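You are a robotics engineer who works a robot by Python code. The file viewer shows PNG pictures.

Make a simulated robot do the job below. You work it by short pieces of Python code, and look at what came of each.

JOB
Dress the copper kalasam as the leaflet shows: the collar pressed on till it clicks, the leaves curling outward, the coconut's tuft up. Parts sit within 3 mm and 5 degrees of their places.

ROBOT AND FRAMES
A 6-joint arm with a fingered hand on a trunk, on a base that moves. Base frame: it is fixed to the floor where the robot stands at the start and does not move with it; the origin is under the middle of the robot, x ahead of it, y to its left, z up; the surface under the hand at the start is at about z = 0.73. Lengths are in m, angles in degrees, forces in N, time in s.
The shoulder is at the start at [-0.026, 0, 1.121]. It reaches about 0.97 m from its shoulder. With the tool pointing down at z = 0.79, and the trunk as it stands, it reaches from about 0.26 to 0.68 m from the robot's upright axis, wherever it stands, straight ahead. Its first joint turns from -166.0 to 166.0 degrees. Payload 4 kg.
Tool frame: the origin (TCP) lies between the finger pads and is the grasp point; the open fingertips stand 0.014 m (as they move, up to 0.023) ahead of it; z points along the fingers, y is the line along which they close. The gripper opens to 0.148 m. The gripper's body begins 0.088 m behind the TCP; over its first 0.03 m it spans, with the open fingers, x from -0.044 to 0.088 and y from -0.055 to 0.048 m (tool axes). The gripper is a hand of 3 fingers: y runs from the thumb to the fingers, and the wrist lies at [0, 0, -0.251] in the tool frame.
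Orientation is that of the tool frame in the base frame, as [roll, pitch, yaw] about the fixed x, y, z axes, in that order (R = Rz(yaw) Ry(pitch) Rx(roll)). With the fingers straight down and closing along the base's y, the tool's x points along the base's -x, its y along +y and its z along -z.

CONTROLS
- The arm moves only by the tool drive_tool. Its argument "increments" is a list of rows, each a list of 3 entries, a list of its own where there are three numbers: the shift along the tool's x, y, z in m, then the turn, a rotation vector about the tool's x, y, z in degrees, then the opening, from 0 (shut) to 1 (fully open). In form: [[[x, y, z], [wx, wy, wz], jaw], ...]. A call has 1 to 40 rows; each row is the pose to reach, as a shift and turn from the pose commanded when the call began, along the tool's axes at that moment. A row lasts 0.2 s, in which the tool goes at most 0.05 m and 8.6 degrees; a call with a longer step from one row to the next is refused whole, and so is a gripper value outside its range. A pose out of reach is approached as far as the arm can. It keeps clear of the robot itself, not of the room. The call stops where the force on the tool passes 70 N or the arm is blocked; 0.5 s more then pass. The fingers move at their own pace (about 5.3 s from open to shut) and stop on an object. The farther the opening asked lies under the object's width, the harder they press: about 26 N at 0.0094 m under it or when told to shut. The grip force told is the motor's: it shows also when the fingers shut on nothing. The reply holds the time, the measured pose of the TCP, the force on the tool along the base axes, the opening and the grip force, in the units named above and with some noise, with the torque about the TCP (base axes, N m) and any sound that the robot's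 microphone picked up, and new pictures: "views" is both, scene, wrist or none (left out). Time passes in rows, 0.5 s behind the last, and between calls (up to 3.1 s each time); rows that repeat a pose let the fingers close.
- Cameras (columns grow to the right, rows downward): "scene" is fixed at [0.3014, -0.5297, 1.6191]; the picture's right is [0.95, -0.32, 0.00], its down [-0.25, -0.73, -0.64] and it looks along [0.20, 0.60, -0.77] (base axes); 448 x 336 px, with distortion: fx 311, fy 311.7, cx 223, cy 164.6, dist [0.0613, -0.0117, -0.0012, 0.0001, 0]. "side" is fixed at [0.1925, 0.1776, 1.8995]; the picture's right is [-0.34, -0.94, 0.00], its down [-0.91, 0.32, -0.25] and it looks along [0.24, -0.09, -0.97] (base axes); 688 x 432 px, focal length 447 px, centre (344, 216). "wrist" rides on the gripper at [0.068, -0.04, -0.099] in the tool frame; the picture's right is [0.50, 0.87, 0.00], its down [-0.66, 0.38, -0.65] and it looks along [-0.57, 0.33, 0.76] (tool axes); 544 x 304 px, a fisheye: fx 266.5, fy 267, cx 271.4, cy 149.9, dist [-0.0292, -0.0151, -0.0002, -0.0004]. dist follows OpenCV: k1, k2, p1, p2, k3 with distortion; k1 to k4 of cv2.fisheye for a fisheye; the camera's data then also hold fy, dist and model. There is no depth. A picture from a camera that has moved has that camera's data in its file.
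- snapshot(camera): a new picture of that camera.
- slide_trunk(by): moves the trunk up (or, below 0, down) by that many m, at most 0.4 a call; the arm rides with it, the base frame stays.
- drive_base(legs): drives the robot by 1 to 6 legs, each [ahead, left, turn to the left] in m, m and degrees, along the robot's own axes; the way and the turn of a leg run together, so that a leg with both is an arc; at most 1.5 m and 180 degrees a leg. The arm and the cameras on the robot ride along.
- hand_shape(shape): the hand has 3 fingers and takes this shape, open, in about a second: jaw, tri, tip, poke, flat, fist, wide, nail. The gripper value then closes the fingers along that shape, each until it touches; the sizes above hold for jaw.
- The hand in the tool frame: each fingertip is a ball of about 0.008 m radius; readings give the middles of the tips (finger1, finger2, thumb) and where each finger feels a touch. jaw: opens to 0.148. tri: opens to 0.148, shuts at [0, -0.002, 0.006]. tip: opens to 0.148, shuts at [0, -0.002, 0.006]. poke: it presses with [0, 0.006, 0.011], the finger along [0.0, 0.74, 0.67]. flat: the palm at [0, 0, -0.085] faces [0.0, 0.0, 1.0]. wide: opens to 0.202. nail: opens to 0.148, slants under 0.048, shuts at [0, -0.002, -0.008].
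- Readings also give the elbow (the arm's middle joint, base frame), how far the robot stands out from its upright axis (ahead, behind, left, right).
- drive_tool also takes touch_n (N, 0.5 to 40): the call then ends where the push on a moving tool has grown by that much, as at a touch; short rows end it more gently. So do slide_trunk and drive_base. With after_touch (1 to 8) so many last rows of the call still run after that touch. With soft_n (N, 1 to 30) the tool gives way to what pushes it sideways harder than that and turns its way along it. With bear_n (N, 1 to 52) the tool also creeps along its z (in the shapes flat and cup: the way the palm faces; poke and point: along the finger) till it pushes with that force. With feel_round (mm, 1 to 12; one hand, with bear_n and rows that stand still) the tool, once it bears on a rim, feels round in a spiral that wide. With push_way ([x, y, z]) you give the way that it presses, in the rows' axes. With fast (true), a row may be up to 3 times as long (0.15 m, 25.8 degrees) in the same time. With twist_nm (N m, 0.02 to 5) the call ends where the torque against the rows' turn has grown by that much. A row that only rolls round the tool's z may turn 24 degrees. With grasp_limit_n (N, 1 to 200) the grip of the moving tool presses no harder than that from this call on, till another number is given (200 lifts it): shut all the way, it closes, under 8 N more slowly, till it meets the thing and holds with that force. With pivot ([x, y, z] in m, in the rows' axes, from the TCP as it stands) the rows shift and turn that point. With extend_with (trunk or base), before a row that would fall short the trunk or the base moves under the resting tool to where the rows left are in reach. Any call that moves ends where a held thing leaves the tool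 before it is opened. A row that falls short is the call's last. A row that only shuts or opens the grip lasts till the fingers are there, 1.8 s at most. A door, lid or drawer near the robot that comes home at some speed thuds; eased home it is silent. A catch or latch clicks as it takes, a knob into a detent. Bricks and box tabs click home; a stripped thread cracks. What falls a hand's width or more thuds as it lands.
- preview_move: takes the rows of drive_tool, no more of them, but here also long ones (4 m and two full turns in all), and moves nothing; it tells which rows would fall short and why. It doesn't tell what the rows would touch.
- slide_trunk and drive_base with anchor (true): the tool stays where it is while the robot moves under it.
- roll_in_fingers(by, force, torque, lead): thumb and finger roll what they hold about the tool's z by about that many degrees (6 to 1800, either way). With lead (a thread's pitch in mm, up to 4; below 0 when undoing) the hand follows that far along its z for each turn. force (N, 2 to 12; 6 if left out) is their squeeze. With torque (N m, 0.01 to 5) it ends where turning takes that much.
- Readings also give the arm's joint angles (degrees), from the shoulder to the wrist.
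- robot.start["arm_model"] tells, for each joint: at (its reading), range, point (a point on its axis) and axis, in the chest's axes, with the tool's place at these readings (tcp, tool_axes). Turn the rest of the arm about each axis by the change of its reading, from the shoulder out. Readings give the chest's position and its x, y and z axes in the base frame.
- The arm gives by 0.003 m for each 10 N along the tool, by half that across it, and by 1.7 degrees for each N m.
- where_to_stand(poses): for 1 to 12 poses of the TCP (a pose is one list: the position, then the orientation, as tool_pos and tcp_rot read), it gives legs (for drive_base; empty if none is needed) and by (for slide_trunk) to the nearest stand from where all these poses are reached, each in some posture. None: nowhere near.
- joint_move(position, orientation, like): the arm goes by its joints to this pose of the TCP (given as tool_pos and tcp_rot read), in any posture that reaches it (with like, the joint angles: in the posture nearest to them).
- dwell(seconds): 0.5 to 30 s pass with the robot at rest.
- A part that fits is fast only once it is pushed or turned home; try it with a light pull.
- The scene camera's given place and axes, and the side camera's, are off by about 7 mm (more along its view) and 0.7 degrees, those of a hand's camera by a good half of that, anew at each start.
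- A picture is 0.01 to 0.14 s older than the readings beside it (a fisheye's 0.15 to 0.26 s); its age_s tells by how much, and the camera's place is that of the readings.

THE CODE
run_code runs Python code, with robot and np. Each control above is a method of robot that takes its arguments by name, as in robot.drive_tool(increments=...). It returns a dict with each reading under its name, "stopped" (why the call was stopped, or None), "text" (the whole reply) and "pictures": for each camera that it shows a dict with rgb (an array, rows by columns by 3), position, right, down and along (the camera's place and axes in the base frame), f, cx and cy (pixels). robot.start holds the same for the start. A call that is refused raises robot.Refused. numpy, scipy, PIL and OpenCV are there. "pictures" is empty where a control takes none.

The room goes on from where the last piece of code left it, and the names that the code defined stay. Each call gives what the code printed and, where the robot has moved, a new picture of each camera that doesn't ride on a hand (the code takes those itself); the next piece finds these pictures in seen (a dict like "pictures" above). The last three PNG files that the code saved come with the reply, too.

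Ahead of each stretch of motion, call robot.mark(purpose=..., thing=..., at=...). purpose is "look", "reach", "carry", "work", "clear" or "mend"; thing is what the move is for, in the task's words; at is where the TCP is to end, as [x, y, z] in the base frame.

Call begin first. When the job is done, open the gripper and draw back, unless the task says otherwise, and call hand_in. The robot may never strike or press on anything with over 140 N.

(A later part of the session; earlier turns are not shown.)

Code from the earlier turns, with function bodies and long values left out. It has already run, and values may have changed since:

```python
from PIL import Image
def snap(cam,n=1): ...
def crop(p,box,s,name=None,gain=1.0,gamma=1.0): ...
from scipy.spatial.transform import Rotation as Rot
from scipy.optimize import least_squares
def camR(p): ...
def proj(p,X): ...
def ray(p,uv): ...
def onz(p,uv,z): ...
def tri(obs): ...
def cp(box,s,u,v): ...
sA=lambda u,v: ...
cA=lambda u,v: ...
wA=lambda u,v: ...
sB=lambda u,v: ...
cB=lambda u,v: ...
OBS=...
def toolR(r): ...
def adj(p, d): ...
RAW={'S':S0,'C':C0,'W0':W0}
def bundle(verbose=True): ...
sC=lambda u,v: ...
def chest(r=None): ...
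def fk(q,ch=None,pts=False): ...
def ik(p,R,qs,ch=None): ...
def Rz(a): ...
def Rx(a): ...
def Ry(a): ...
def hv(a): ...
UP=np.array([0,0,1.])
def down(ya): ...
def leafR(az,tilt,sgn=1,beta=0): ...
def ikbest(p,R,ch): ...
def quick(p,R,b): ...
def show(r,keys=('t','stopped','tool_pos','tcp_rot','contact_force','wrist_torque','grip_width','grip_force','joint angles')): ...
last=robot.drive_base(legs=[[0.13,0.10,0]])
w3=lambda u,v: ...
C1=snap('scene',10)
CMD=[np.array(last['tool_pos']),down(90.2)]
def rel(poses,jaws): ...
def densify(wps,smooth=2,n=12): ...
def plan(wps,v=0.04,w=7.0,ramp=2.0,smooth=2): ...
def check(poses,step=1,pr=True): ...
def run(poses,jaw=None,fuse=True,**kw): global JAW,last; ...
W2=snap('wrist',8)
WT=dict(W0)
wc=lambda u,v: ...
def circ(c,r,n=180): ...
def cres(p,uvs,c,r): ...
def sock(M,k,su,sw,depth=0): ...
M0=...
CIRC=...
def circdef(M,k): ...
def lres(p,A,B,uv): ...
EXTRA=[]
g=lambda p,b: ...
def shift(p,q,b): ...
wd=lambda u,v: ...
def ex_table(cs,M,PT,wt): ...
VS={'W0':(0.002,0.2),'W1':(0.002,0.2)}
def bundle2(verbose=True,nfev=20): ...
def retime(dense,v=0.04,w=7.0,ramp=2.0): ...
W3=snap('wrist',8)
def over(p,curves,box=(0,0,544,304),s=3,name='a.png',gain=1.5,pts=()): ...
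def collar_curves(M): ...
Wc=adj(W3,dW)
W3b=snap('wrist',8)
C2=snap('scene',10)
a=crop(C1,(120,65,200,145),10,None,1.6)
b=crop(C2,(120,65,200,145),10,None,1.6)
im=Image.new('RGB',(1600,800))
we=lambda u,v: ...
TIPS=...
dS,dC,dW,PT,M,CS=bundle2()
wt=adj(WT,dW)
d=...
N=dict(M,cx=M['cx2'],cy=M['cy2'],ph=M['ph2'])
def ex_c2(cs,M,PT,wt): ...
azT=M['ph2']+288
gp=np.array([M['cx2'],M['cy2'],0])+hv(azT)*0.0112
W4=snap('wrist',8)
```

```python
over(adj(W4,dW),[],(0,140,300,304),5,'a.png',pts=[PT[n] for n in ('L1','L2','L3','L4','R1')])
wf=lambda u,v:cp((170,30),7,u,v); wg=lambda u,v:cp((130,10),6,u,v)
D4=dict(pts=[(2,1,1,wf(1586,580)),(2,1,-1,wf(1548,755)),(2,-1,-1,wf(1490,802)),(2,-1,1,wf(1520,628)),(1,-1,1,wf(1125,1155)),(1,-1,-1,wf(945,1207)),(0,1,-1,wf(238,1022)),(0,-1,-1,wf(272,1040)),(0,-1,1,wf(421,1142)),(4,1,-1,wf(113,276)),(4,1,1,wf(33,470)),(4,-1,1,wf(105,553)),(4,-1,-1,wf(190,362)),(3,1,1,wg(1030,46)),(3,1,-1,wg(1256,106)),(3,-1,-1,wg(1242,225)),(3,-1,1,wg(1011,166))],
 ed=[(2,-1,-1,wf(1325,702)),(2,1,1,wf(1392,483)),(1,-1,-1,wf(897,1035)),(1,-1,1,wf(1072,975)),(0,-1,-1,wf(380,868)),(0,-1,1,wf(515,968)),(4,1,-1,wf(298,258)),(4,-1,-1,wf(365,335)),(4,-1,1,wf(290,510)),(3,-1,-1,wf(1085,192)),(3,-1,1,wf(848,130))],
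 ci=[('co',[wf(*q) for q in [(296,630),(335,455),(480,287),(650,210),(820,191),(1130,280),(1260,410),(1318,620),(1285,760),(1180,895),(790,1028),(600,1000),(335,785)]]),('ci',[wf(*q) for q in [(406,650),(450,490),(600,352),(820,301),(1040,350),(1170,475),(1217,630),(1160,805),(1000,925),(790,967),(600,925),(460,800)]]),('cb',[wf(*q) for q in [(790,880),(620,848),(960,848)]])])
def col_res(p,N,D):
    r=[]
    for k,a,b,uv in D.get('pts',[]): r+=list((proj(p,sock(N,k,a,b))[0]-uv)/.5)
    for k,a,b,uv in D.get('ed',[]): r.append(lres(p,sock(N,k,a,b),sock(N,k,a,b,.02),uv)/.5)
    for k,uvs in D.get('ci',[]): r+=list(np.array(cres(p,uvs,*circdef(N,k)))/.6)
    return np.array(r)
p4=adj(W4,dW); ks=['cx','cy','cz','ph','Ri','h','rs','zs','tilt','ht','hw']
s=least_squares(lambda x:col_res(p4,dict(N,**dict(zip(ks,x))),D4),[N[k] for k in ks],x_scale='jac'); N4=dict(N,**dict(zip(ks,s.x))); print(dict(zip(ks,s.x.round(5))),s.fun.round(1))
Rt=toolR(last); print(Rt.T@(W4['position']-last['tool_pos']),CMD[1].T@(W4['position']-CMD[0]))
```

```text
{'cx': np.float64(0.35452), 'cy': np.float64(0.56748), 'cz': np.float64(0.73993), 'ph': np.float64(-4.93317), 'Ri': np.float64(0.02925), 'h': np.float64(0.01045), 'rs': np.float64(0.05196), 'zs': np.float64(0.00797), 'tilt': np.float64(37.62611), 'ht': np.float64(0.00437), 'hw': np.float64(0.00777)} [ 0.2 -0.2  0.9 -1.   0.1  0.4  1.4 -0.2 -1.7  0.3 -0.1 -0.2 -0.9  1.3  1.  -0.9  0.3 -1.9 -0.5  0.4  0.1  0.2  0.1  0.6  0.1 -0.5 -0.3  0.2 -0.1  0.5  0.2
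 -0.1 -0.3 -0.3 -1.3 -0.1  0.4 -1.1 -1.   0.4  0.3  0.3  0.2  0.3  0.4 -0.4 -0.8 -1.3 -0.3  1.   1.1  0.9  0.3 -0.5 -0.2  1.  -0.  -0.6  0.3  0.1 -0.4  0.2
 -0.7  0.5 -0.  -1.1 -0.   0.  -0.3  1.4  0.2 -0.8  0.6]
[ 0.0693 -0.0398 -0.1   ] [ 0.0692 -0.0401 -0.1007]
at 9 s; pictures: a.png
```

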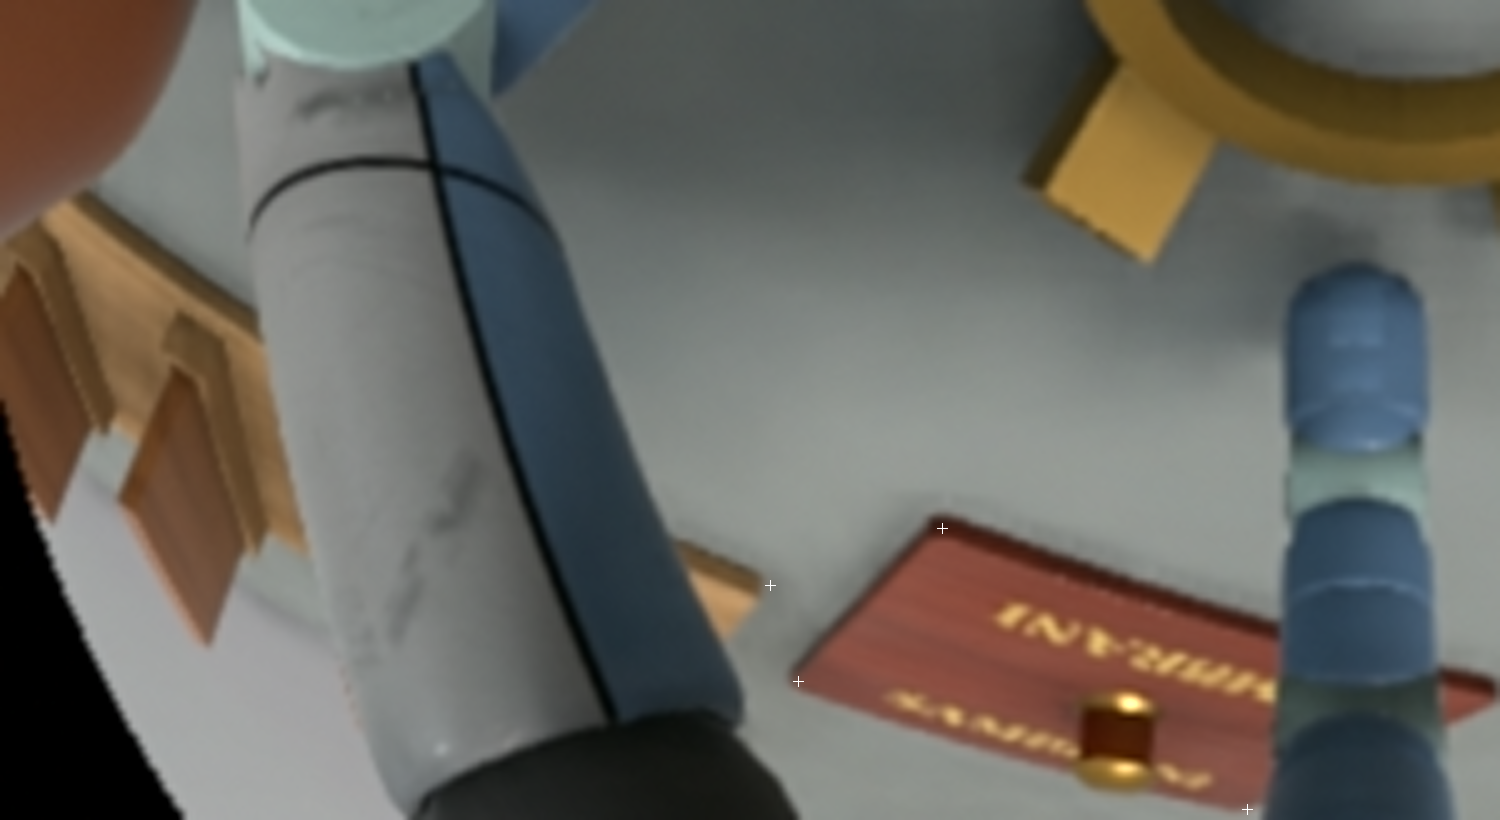

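```python
azT=N4['ph']+288; gp=np.array([N4['cx'],N4['cy'],0])+hv(azT)*0.0112
robot.mark(purpose='reach',thing='collar',at=[gp[0],gp[1],0.7433])
run(plan([(gp+UP*0.7433,down(azT-180))],v=0.003,ramp=0),0.70,touch_n=2.5)
run([tuple(CMD)]*2,0.45)
W5=snap('wrist',8); W5['r']=last
over(adj(W5,dW),collar_curves(N4),(130,10,410,230),6)
```

```text
t 10.2 stop stopped in row 3: the force on the tool changed by as much as was asked; the commanded pose now lies on the row's line, as far along as the tool got pos [0.3549 0.556  0.7457] err mm [-2.2 -0.6  2.4] deg [ 0.02 -0.1   0.43] F [0.3, 0.2, 0.1] T [0.0, 0.03, 0.02] w 0.102 gf 0.1
    fingertips: [[0.0515, 0.0304, 0.0065], [-0.0521, 0.0306, 0.0058], [0.0002, -0.0596, 0.006]]
    touch: [[0.0555, 0.0296, 0.015], -, -]
    joint angles: [-59.6, 53.7, 0.0, 96.6, -15.4, 26.5, -30.2]
    joints allow a turn about the tool's z of: [200.0, -140.0]
    stopped in row 3: the force on the tool changed by as much as was asked; the commanded pose now lies on the row's line, as far along as the tool got
t 11.6 stop None pos [0.355  0.5559 0.7459] err mm [ 0.1 -0.1  0.2] deg [0.1  0.02 0.  ] F [0.5, -0.4, 0.7] T [0.11, 0.06, -0.02] w 0.0765 gf 26.5
    mean force: [-0.07, -0.11, 0.68]
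    fingertips: [[0.0407, 0.0218, 0.0056], [-0.0399, 0.0221, 0.0048], [0.0006, -0.0474, 0.0053]]
    touch: [[0.0359, 0.0198, 0.0052], [-0.0341, 0.0204, 0.0054], [-0.0003, -0.0439, -0.0042]]
    joint angles: [-59.5, 53.6, 0.0, 96.7, -15.3, 26.3, -30.3]
    joints allow a turn about the tool's z of: [200.0, -140.0]
at 12 s; pictures: scene, side, a.png
```

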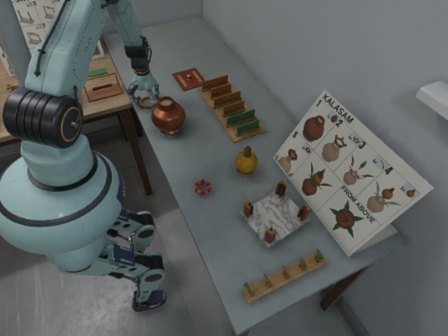

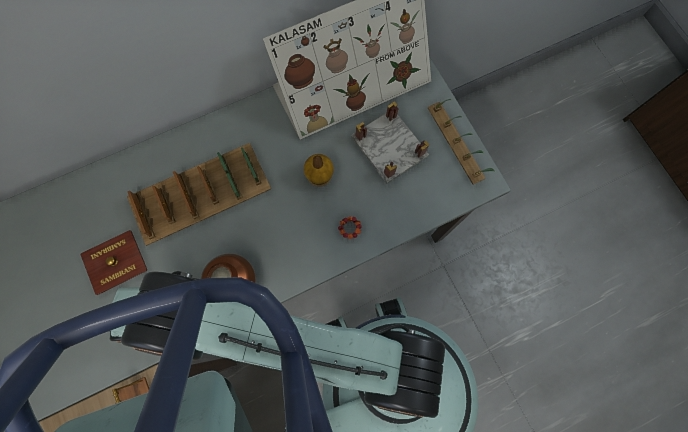

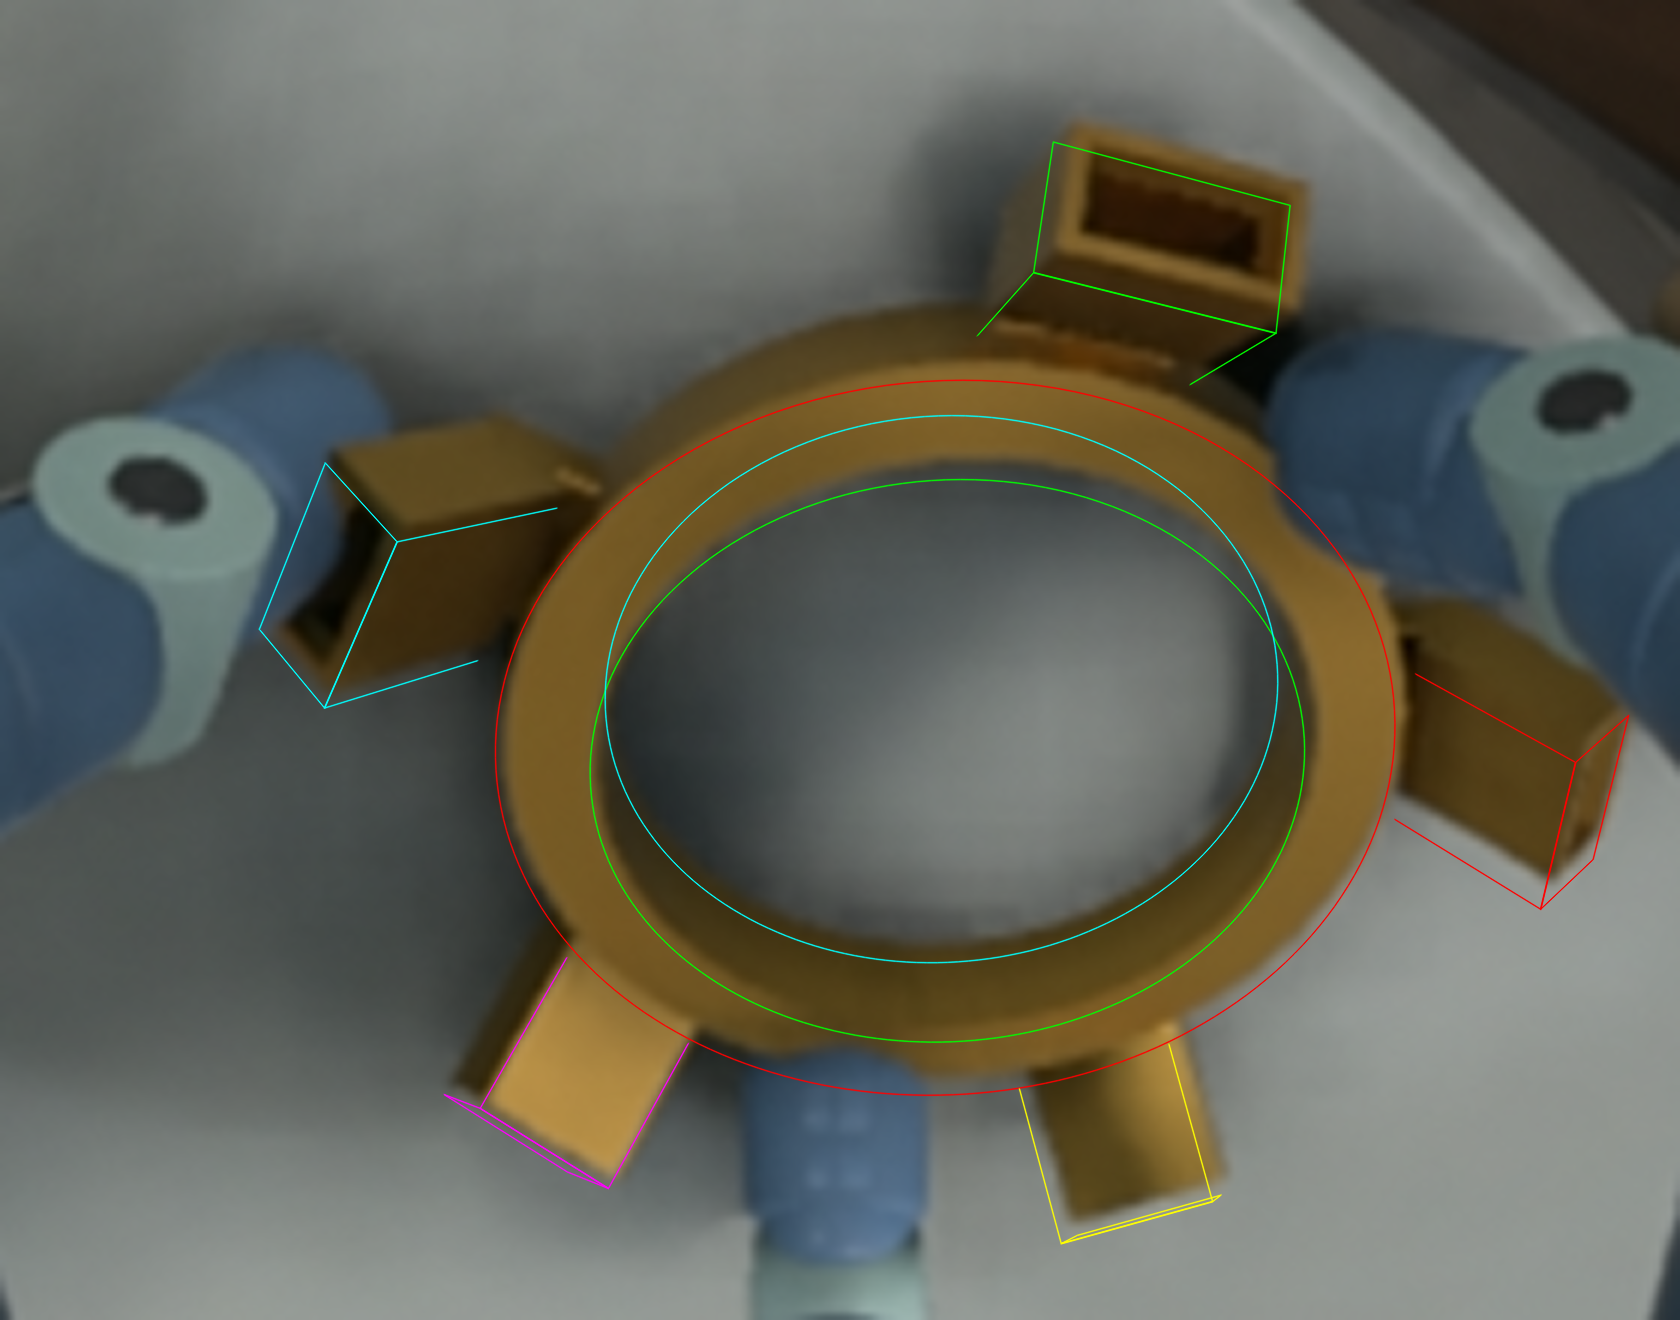

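```python
Rg=down(22+108)
potc=np.array([M['px'],M['py'],0]); hp=potc-Rg@np.array([0,0.0115,0])
robot.mark(purpose='carry',thing='collar',at=[hp[0],hp[1],0.862])
ps=plan([(np.r_[CMD[0][:2],0.80],CMD[1]),(np.r_[CMD[0][:2],0.925],CMD[1]),(hp+UP*0.915,Rg),(hp+UP*0.898,Rg)],v=0.025); check(ps)
run(ps)
W6=snap('wrist',8); W6['r']=last
over(adj(W6,dW),[circ(*circdef(M,k)) for k in ('po','pi','pl')],(130,10,410,230),6)
crop(W6,(170,25,410,225),7,'b.png',1.7)
```

```text
rows 17 max err 0.0 min margin 27.1 max dq [3. 3. 0. 3. 1. 3. 7.] end [-43.  24.   0. 120. -11.  31. -78.] min|q6| 27.0
t 15.3 stop None pos [0.4173 0.3906 0.8968] err mm [ 1.9 -0.2 -1.2] deg [ 0.08  0.06 -0.3 ] F [-0.5, 0.4, -1.1] T [-0.01, -0.03, 0.01] w 0.0757 gf 26.0
    fingertips: [[0.0392, 0.0229, 0.005], [-0.0389, 0.0228, 0.0049], [-0.0001, -0.0457, 0.0053]]
    touch: [[0.0363, 0.0206, 0.0054], [-0.0339, 0.0224, 0.0046], [0.0009, -0.0432, -0.0042]]
    joint angles: [-43.4, 24.3, 0.0, 119.6, -10.3, 30.8, -77.5]
    joints allow a turn about the tool's z of: [250.0, -90.0]
at 15 s; pictures: scene, side, a.png, b.png
```

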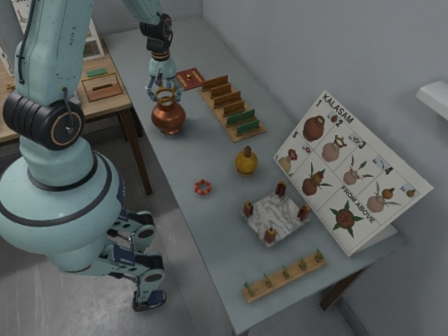

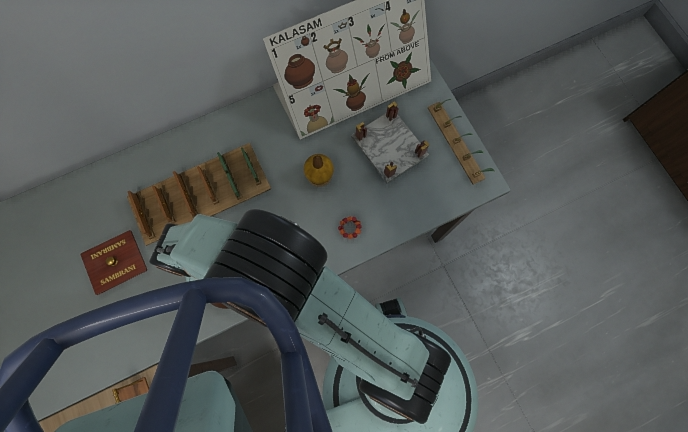

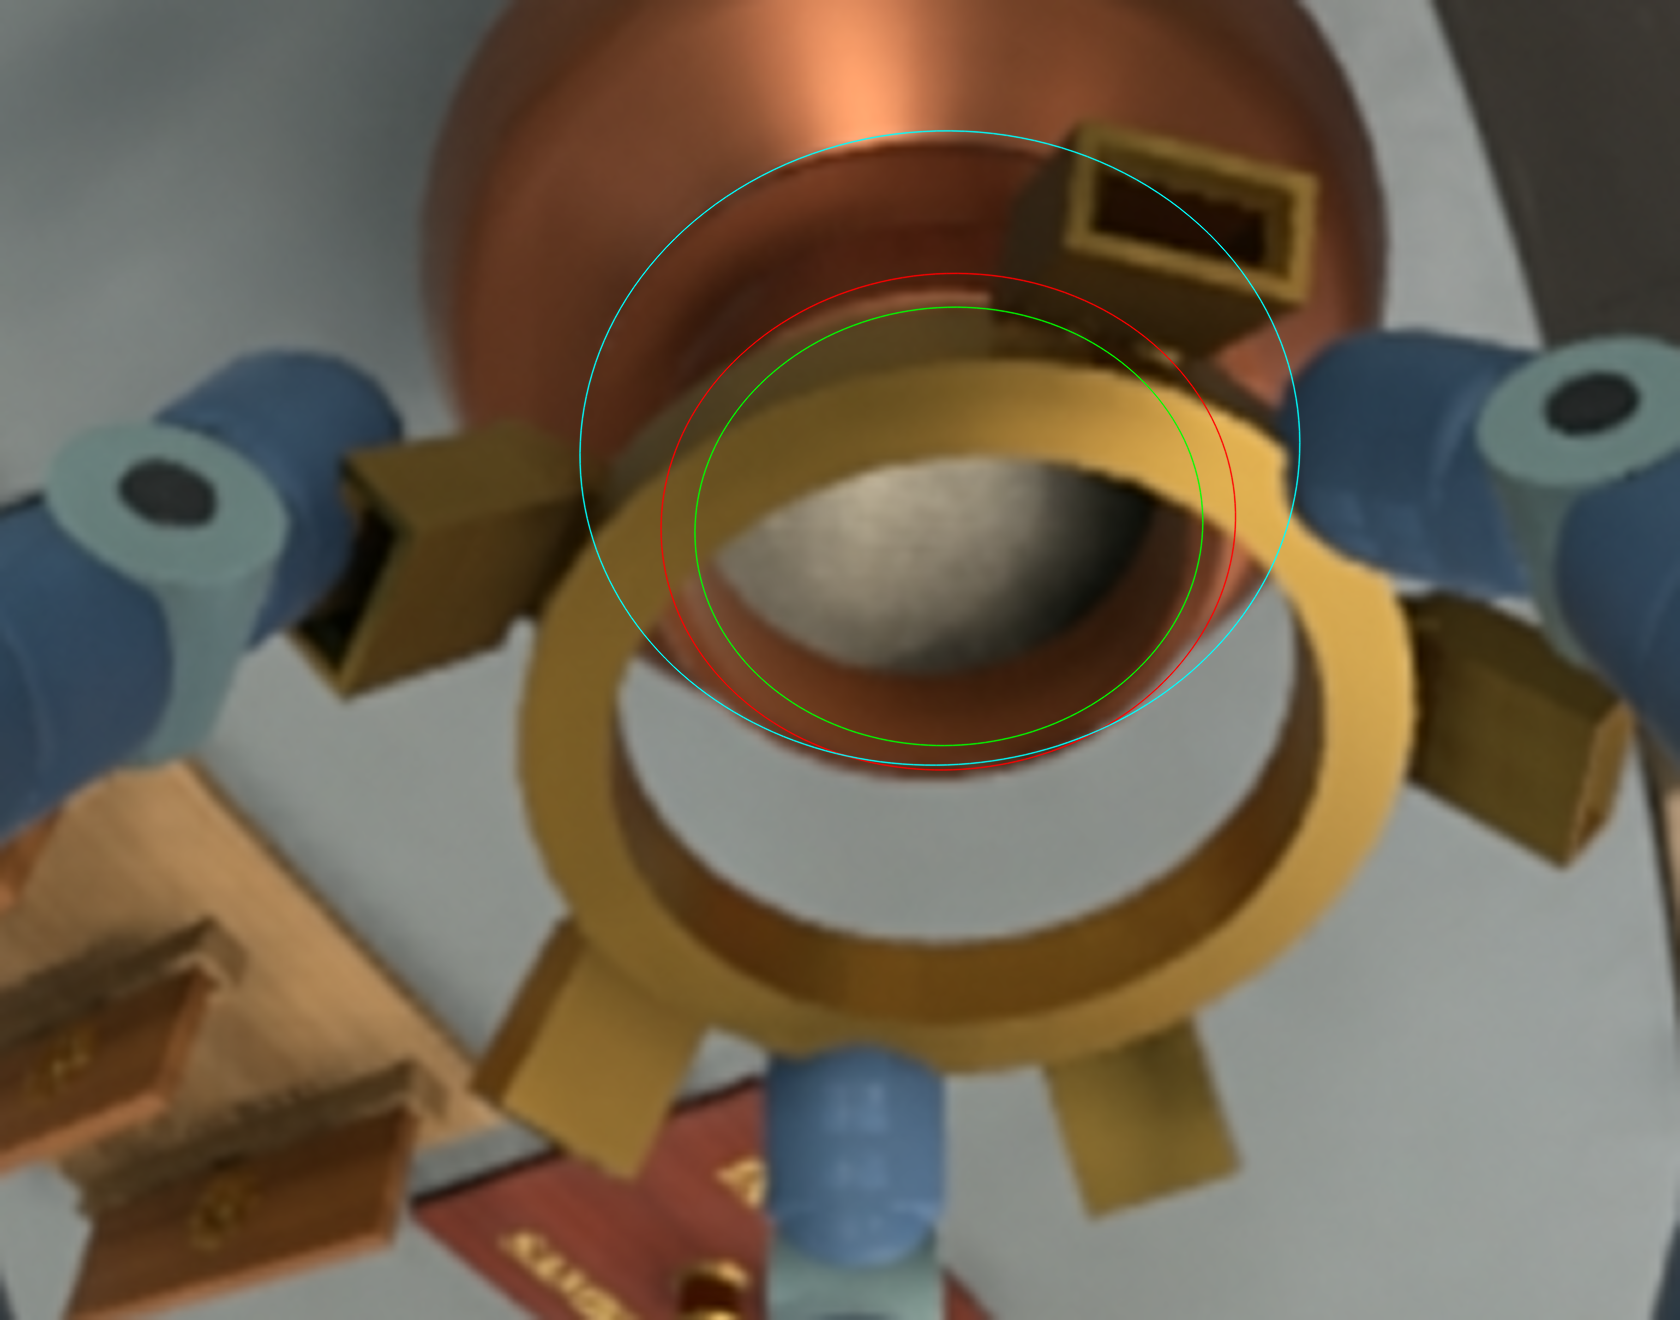

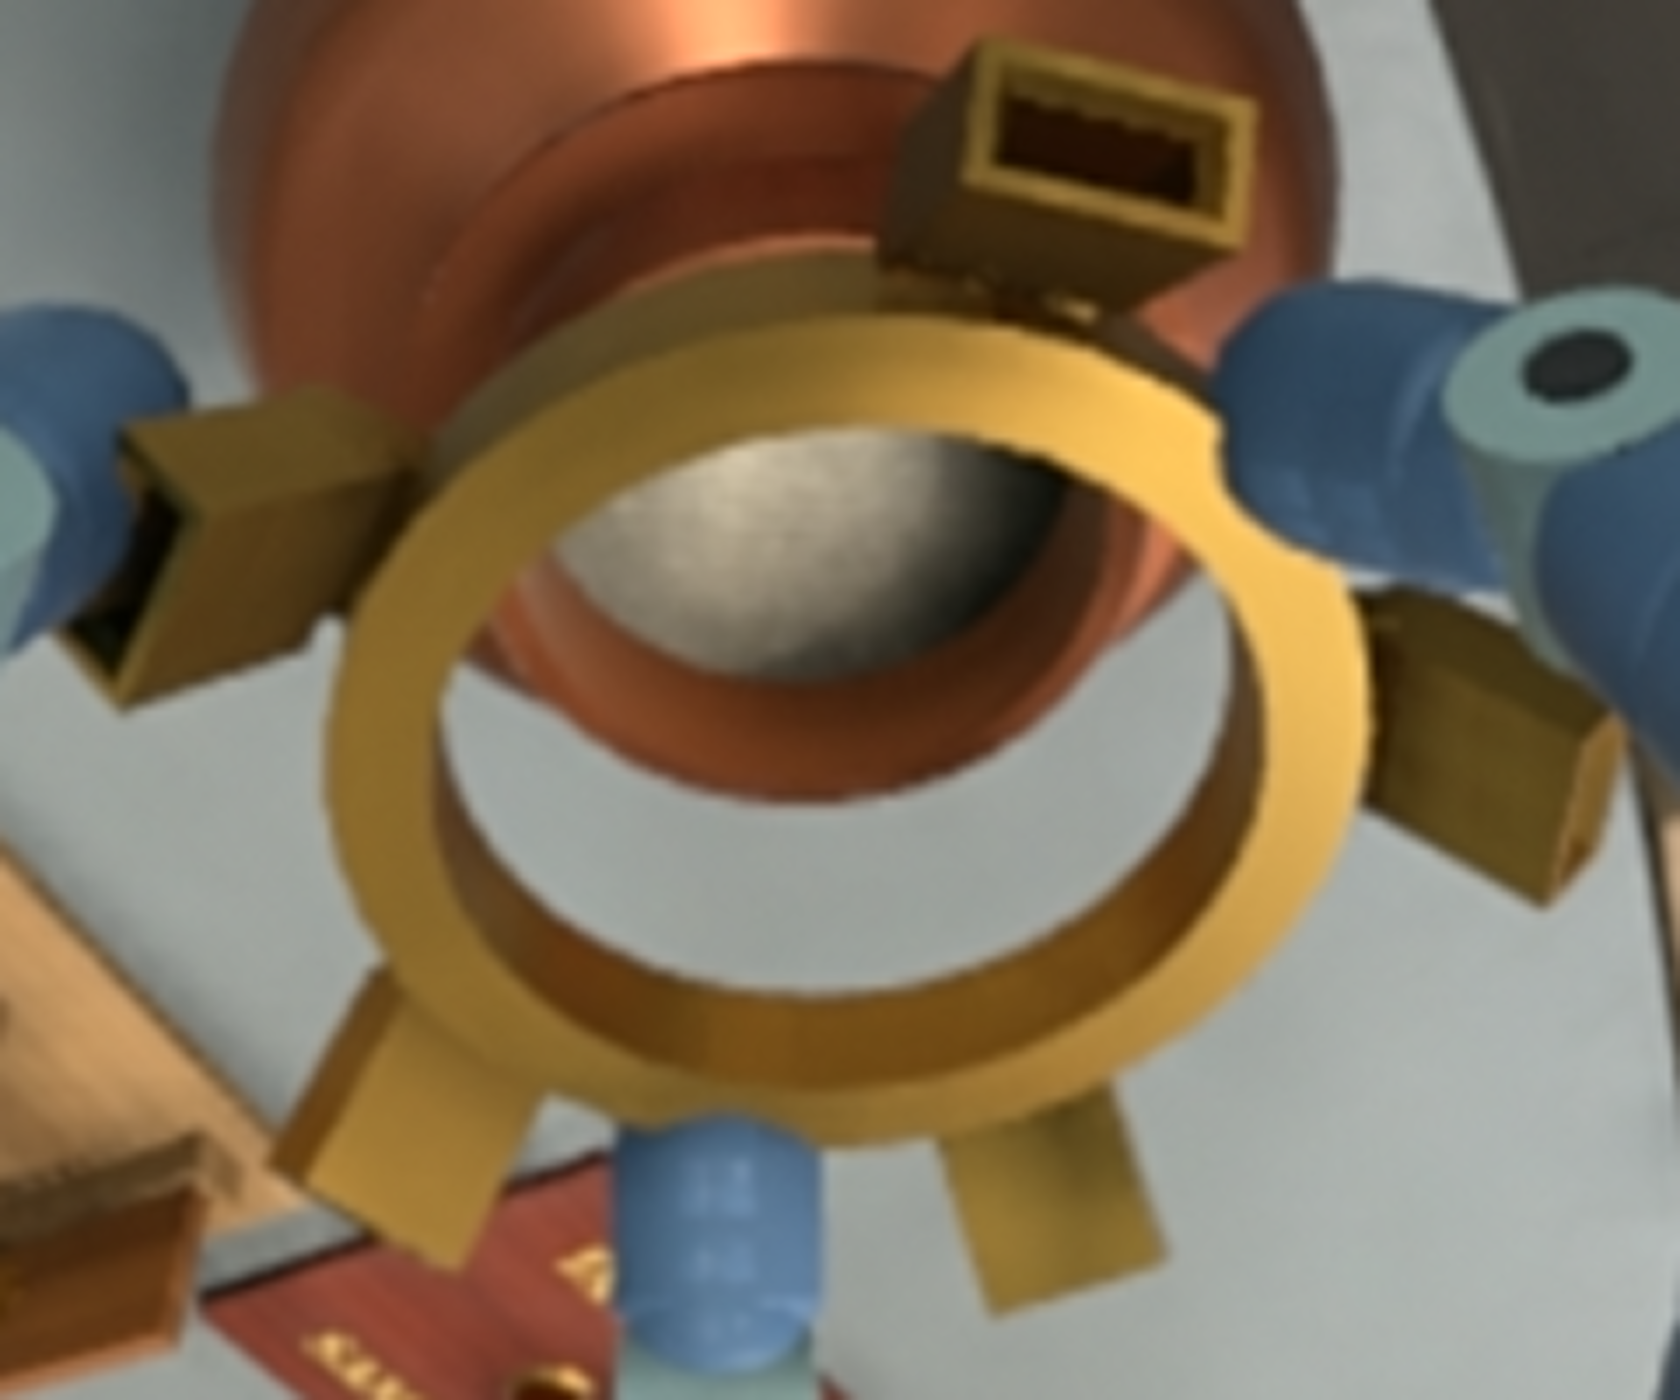

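```python
wh=lambda u,v:cp((170,25),7,u,v)
def fusecam(p,r=None):
    # average the picture's own pose with the one implied by the TCP reading
    r=r or p['r']; Rt=toolR(r); q=dict(p); q['position']=.5*(p['position']+np.array(r['tool_pos'])+Rt@WT['position'])
    Rm=Rot.from_matrix([camR(p).T,Rt@camR(WT).T]).mean().as_matrix(); q['right'],q['down'],q['along']=Rm.T; return q
def toolpose(p):
    Rt=Rot.from_matrix(camR(p).T@camR(WT)).as_matrix(); return p['position']-Rt@WT['position'],Rt
print([ (toolR(w['r']).T@(w['position']-w['r']['tool_pos'])).round(4) for w in (W2,W3,W4,W5,W6)])
WT['position']=np.array([0.0684,-0.0395,-0.0992])
for k,w in dict(W2=W2,W3=W3,W4=W4,W6=W6).items(): RAW[k]=fusecam(w)
w5=lambda u,v:cp((0,140),5,u,v)
for n,uv in dict(L1=(789,682),L2=(935,531),L4=(1247,812),R1=(764,588)).items(): OBS[n].append(('W4',w5(*uv)))
OBS['L1'].append(('W6',wg(411,1211))) if False else OBS['L2'].append(('W6',wg(411,1211)))
M0.update(cx3=N4['cx'],cy3=N4['cy'],ph3=N4['ph'])
def ex_c3(cs,M,PT,wt): return list(col_res(cs['W4'],dict(M,cx=M['cx3'],cy=M['cy3'],ph=M['ph3']),D4))+[(M['cz']-M['h']-0.7304)/.0006]
EXTRA[:]=[ex_table,ex_c2,ex_c3]
CIRC+=[('W6','po',[wh(*q) for q in [(810,804),(680,785),(570,725),(940,780),(1050,712),(820,234),(700,255)]]),('W6','pl',[wh(*q) for q in [(810,60),(700,71),(570,130),(470,220),(910,70)]])]
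dS,dC,dW,PT,M,CS=bundle2(); M0.update(M); wt=adj(WT,dW)
D6=dict(pts=[(2,-1,-1,wh(1543,911)),(2,1,-1,wh(1595,860)),(2,1,1,wh(1622,702)),(2,-1,1,wh(1579,738)),(1,-1,1,wh(1171,1258)),(1,-1,-1,wh(992,1320)),(0,1,-1,wh(268,1165)),(0,-1,-1,wh(304,1181)),(0,-1,1,wh(457,1277)),(4,1,-1,wh(123,428)),(4,-1,1,wh(118,715)),(4,-1,-1,wh(207,513)),(3,1,1,wh(978,34)),(3,1,-1,wh(1260,101)),(3,-1,-1,wh(1246,256)),(3,-1,1,wh(958,183))],
 ci=[('co',[wh(*q) for q in [(324,760),(352,610),(480,445),(680,337),(880,314),(1100,355),(1374,700),(1330,880),(1215,1015),(870,1147),(360,915)]]),('ci',[wh(*q) for q in [(434,770),(470,635),(620,490),(870,428),(1100,480),(1225,600),(1267,745),(1200,920),(1030,1048),(820,1086),(620,1045),(480,925)]]),('cb',[wh(*q) for q in [(820,994),(630,960),(1020,955),(1185,805),(490,840)]])])
def movecam(p,t,R):
    # camera expressed in the frame of a body whose pose is (t,R)
    q=dict(p); q['position']=R.T@(p['position']-t)
    for k in ('right','down','along'): q[k]=R.T@p[k]
    return q
NC=dict(M,cx=0,cy=0,cz=0,ph=0)
Rn=down(108).T
s=least_squares(lambda x:col_res(movecam(wt,x[:3],Rot.from_rotvec(x[3:]).as_matrix()@Rn),NC,D6),[0,.011,.005,0,0,0],x_scale='jac')
tc=s.x[:3]; Rc=Rot.from_rotvec(s.x[3:]).as_matrix()@Rn; print('collar in tool',tc,np.degrees(s.x[3:]),np.abs(s.fun).max(),s.fun.std())
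p6=CS['W6']; Rtw=camR(p6).T@camR(wt); ptw=p6['position']-Rtw@wt['position']
print('tool',ptw,CMD[0],'collar centre',ptw+Rtw@tc,'axis',Rtw@Rc[:,2],'pot',M['px'],M['py'],M['pz'])
```

```text
[array([ 0.0696, -0.0401, -0.0981]), array([ 0.07  , -0.0393, -0.0986]), array([ 0.0693, -0.0398, -0.1   ]), array([ 0.0689, -0.0398, -0.0975]), array([ 0.0683, -0.0378, -0.0993])]
[ 25.7739  10.0948 -15.3787] [ 0.1836 -0.541   1.7287]
[-15.2437  17.4607 -24.0379] [-0.1519  1.3614  1.5482]
[-5.5298  3.5693  4.6946] [0.4534 2.4398 0.5306]
W0 [-19.0898  -0.3595   3.1195] [-1.4535 -3.081   1.3784]
W1 [-18.3568  -5.3225   6.2285] [-1.7828 -3.1894  1.3853]
W2 [6.8205 1.4026 9.4258] [-0.1801 -0.5645  0.0555]
W3 [ 3.51   -0.4526  4.7259] [-0.3973 -0.5539 -0.1652]
W4 [ 2.9542 -1.137   2.2971] [-0.383  -0.826  -0.3146]
W6 [-3.3229  2.584  -5.1386] [ 1.6248  3.9703 -1.082 ]
sd wrist [0.2881 0.3057 0.3326] [0.0916 0.1053 0.0772] tip r 0.007934923477986308
{'pts': (4.93, 50.1), 'prior': (3.38, 8.9), 'view': (9.65, 39.7), 'tips': (2.45, 4.6), 'level': (0.95, 2.8), 'sock': (1.0, 2.4), 'edge': (1.19, 2.5), 'circ': (3.5, 10.6), 'x0': (4.08, 8.1), 'x1': (0.99, 2.5), 'x2': (1.41, 6.8)}
{'cx': (0.3776, 0.0007), 'cy': (0.6325, 0.0007), 'cz': (0.7377, 0.0005), 'Ro': (0.0392, 0.0002), 'Ri': (0.031, 0.0001), 'h': (0.0114, 0.0003), 'ph': (-4.8977, 0.1703), 'rs': (0.055, 0.0002), 'zs': (0.0083, 0.0002), 'tilt': (37.4134, 0.4234), 'ht': (0.0046, 0.0001), 'hw': (0.0082, 0.0001), 'px': (0.3985, 0.0006), 'py': (0.3951, 0.0007), 'pz': (0.8638, 0.0012), 'pRo': (0.0259, 0.0003), 'pRi': (0.0256, 0.0003), 'lz': (0.8584, 0.0016), 'lR': (0.0378, 0.0003), 'cx2': (0.3628, 0.0005), 'cy2': (0.5702, 0.0005), 'ph2': (-4.2227, 0.147), 'cx3': (0.3626, 0.0006), 'cy3': (0.5686, 0.0006), 'ph3': (-4.1224, 0.1316)}
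{'L1': [0.6481, 0.6248, 0.7303], 'L2': [0.5359, 0.6062, 0.7293], 'L3': [0.5076, 0.7505, 0.7305], 'L4': [0.633, 0.771, 0.7304], 'R1': [0.5909, 0.5935, 0.7315], 'R2': [0.6188, 0.2236, 0.7315], 'R3': [0.7713, 0.2368, 0.7315], 'gar': [0.4346, 0.0613, 0.7328], 'lfBL': [0.7301, 0.098, 0.7279], 'g1': [0.7392, 0.2581, 0.7827], 'g2': [0.7503, 0.3229, 0.7827], 'w1': [0.7295, 0.3854, 0.7862], 'w3': [0.7197, 0.5128, 0.7865], 'w4': [0.73, 0.5795, 0.7868], 'k1': [0.4265, -0.3035, 0.7307], 'k2': [0.4302, -0.3422, 0.7306], 'k3': [0.6928, -0.3205, 0.7306], 'lfTL': [0.8796, 0.1062, 0.9989], 'lfBR': [0.7653, -0.3266, 0.7278], 'tuft': [0.608, 0.0816, 0.8514]}
W2 co [-0.1 -0.6  0.3  0.2 -0.2  0.1 -0.3 -1.3  0.2  0.5  0.3]
W2 ci [ 0.8 -0.9 -1.1  0.1  0.2  0.6  0.1 -0.4 -0.3 -0.2  0.2  1. ]
W2 cb [ 0.3  0.1 -0.4]
S co [-2.3 -0.5  3.1  1.1 -2. ]
W0 po [-3.9 -3.8 -2.9 -1.4 -0.5 -2.6]
W0 pi [-0.7  0.2  1.7  2.9  2.4]
W0 pl [-2.2 -3.2 -2.   1. ]
W1 pl [-3.3 -3.6 -3.2 -0.3  2. ]
W1 pi [-2.8 -2.6 -1.2 -1.4  0. ]
C po [-2.2 -1.1 -2.8  1.4]
S pi [ 1.2 -0.   2.5  1.8]
W6 po [ 2.   4.7  6.4 -1.1 -3.9 -1.5  0.5]
W6 pl [-1.1 -0.1  3.   6.3 -2.1]
collar in tool [-0.0039  0.0148  0.0087] [ 0.3602  1.1759 -1.5618] 4.759041796813904 1.257376504373631
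tool [0.4046 0.3937 0.8901] [0.4162 0.3907 0.8975] collar centre [0.397  0.407  0.8816] axis [0.0578 0.0308 0.9979] pot 0.3985341963548872 0.3950855621977387 0.863832636387031
at 15 s; pictures: none, as the robot has not moved
```

```python
OBS['L2']=[o for o in OBS['L2'] if o[0]!='W6']; OBS['L1'].append(('W6',wg(411,1211)))
dS,dC,dW,PT,M,CS=bundle2(); M0.update(M); wt=adj(WT,dW)
NC=dict(M,cx=0,cy=0,cz=0,ph=0)
s=least_squares(lambda x:col_res(movecam(wt,x[:3],Rot.from_rotvec(x[3:]).as_matrix()@Rn),NC,D6),[0,.011,.005,0,0,0],x_scale='jac')
tc=s.x[:3]; Rc=Rot.from_rotvec(s.x[3:]).as_matrix()@Rn; print('collar in tool',tc,np.degrees(s.x[3:]),np.abs(s.fun).max(),s.fun.std())
p6=CS['W6']; Rtw=camR(p6).T@camR(wt); ptw=p6['position']-Rtw@wt['position']
print('tool',ptw,CMD[0],'collar centre',ptw+Rtw@tc,'axis',Rtw@Rc[:,2],'pot',M['px'],M['py'],M['pz'])
```

```text
[-3.0212 -0.881  11.4974] [ 0.0999  0.2249 -0.4035]
[5.0572 4.6027 2.5227] [-0.3547  0.5642 -0.436 ]
[0.778  1.4152 5.7999] [-0.1512 -0.0473  0.238 ]
W0 [0.7918 1.0161 1.0718] [-0.058   0.1621  0.1291]
W1 [-1.0808 -0.3712  1.0614] [ 0.074   0.0793 -0.002 ]
W2 [ 0.0355 -0.1058  0.9464] [0.0299 0.0601 0.0088]
W3 [ 0.2351 -0.3342  0.1898] [ 0.0246 -0.1046 -0.0134]
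W4 [0.2138 0.321  0.0581] [-0.026  -0.0007 -0.0029]
W6 [-0.5659  0.0245 -0.043 ] [0.0156 0.053  0.0116]
sd wrist [0.2833 0.3113 0.3557] [0.091  0.1061 0.0765] tip r 0.008464068085740215
{'pts': (0.51, 1.6), 'prior': (0.79, 1.3), 'view': (0.43, 1.0), 'tips': (1.0, 2.4), 'level': (0.22, 0.5), 'sock': (0.56, 1.1), 'edge': (1.21, 2.4), 'circ': (0.84, 2.4), 'x0': (0.57, 1.0), 'x1': (0.79, 2.4), 'x2': (0.71, 2.2)}
{'cx': (0.3684, 0.0007), 'cy': (0.627, 0.0007), 'cz': (0.7404, 0.0005), 'Ro': (0.0368, 0.0002), 'Ri': (0.0291, 0.0001), 'h': (0.0104, 0.0003), 'ph': (-5.5677, 0.1701), 'rs': (0.0516, 0.0002), 'zs': (0.0078, 0.0002), 'tilt': (37.8256, 0.4256), 'ht': (0.0043, 0.0001), 'hw': (0.0077, 0.0001), 'px': (0.4091, 0.0006), 'py': (0.3994, 0.0007), 'pz': (0.8596, 0.0013), 'pRo': (0.0277, 0.0003), 'pRi': (0.0247, 0.0003), 'lz': (0.8458, 0.0017), 'lR': (0.0377, 0.0003), 'cx2': (0.3552, 0.0005), 'cy2': (0.5703, 0.0005), 'ph2': (-5.0817, 0.1469), 'cx3': (0.3547, 0.0006), 'cy3': (0.5677, 0.0005), 'ph3': (-4.9127, 0.1317)}
{'L1': [0.6322, 0.6176, 0.735], 'L2': [0.5143, 0.5998, 0.7351], 'L3': [0.4944, 0.7361, 0.7349], 'L4': [0.6141, 0.7552, 0.7352], 'R1': [0.5798, 0.589, 0.7335], 'R2': [0.6228, 0.2341, 0.7336], 'R3': [0.7695, 0.2516, 0.7336], 'gar': [0.4486, 0.0688, 0.7348], 'lfBL': [0.7338, 0.1145, 0.7326], 'g1': [0.7377, 0.2722, 0.7838], 'g2': [0.7455, 0.3352, 0.7839], 'w1': [0.7224, 0.3947, 0.7877], 'w3': [0.7076, 0.5162, 0.7881], 'w4': [0.7152, 0.5805, 0.7876], 'k1': [0.4523, -0.2903, 0.7334], 'k2': [0.4573, -0.3282, 0.7334], 'k3': [0.7146, -0.2973, 0.7335], 'lfTL': [0.8823, 0.1334, 0.9933], 'lfBR': [0.7852, -0.301, 0.7326], 'tuft': [0.6183, 0.0972, 0.8516]}
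W2 co [-0.1 -0.8 -0.   0.1  0.1  0.4 -0.4 -1.4  0.2  0.7  0.5]
W2 ci [ 0.9 -0.7 -0.9  0.1  0.1  0.6  0.2 -0.2 -0.2 -0.3 -0.   0.8]
W2 cb [ 0.3 -0.1 -0.1]
S co [-0.4 -1.2 -0.2 -0.5 -0.6]
W0 po [-0.6 -0.  -0.5  0.  -0.2  0.5]
W0 pi [ 0.2 -0.6 -0.7 -0.2  0.5]
W0 pl [-0.5 -0.7  0.9  1.1]
W1 pl [-0.9 -0.5 -0.   0.3  0.4]
W1 pi [0.1 0.1 0.8 0.6 0. ]
C po [-0.4 -0.3 -0.1  0.3]
S pi [-1.  -0.3 -0.6 -0.2]
W6 po [ 0.2 -0.2 -0.7  0.2  0.4  0.1  0.2]
W6 pl [-0.1 -0.5  0.2  0.5 -0.2]
collar in tool [-0.      0.0122  0.0041] [ 1.886  -0.2883 -0.1352] 4.640621252604774 1.2514779538602165
tool [0.4162 0.3913 0.8968] [0.4162 0.3907 0.8975] collar centre [0.4083 0.4008 0.8927] axis [-0.0234  0.0207  0.9995] pot 0.40907947749983686 0.39935466135362907 0.8595673937124431
at 15 s; pictures: none, as the robot has not moved
```

```python
s=least_squares(lambda x:col_res(movecam(wt,x[:3],Rot.from_rotvec(x[3:]).as_matrix()@Rn),NC,D6),[0,.011,.005,0,0,0],x_scale='jac',loss='cauchy')
tc=s.x[:3]; Rc=Rot.from_rotvec(s.x[3:]).as_matrix()@Rn; print('collar in tool',tc,np.degrees(s.x[3:]),s.fun.round(1))
Rg=Rz(22)@Rc.T; potc=np.array([M['px'],M['py'],0])
CMD[0]=0.5*(CMD[0]+ptw)
cpose=lambda z:(potc+UP*z-Rg@tc,Rg)
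robot.mark(purpose='carry',thing='collar',at=cpose(0.856)[0].tolist())
run(plan([cpose(0.877),cpose(0.854)],v=0.004,ramp=0.5),touch_n=3)
W7=snap('wrist',8); W7['r']=last
print('collar top',np.array(last['tool_pos'])+toolR(last)@tc)
over(adj(fusecam(W7),dW),[circ(*circdef(M,k)) for k in ('po','pi','pl')],(130,10,410,230),6)
```

```text
collar in tool [0.     0.0122 0.0042] [ 1.7459 -0.2453 -0.3247] [-0.1  0.6  1.3 -1.7  4.9 -4.3  0.9  1.4 -1.7  1.7 -0.4 -0.6 -0.9  0.1  1.6 -0.1  0.9 -2.2 -1.  -1.1  1.5 -0.6  0.5  0.6 -0.4 -0.5 -3.1  0.3 -2.4 -1.6  0.3
  0.3  1.  -0.4 -0.9 -1.2  0.6  0.7 -0.6 -1.  -0.6  0.4  0.3  0.4 -0.9 -1.2  0.  -0.2  0.7  0.1  0.  -0.3  0.6  0.2  0.9  0.4 -0.7 -0.9  0.7  0.2]
t 18.1 stop stopped in row 11: the force on the tool changed by as much as was asked; the commanded pose now lies on the row's line, as far along as the tool got pos [0.4178 0.3907 0.8595] err mm [0.8 0.8 1.7] deg [-0.14 -0.05  0.02] F [0.3, -1.5, -3.8] T [0.06, -0.01, -0.01] w 0.076 gf 26.0
    fingertips: [[0.0392, 0.0229, 0.005], [-0.0386, 0.0246, 0.0047], [-0.0001, -0.0457, 0.0053]]
    touch: [[0.0359, 0.0217, 0.0048], [-0.0345, 0.0229, 0.0053], [0.0005, -0.0433, -0.0036]]
    joint angles: [-41.9, 29.1, 0.0, 119.7, -8.5, 25.9, -80.3]
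    joints allow a turn about the tool's z of: [250.0, -90.0]
    heard: snap
    stopped in row 11: the force on the tool changed by as much as was asked; the commanded pose now lies on the row's line, as far along as the tool got
collar top [0.4099 0.4002 0.8557]
at 18 s; pictures: scene, side, a.png
```

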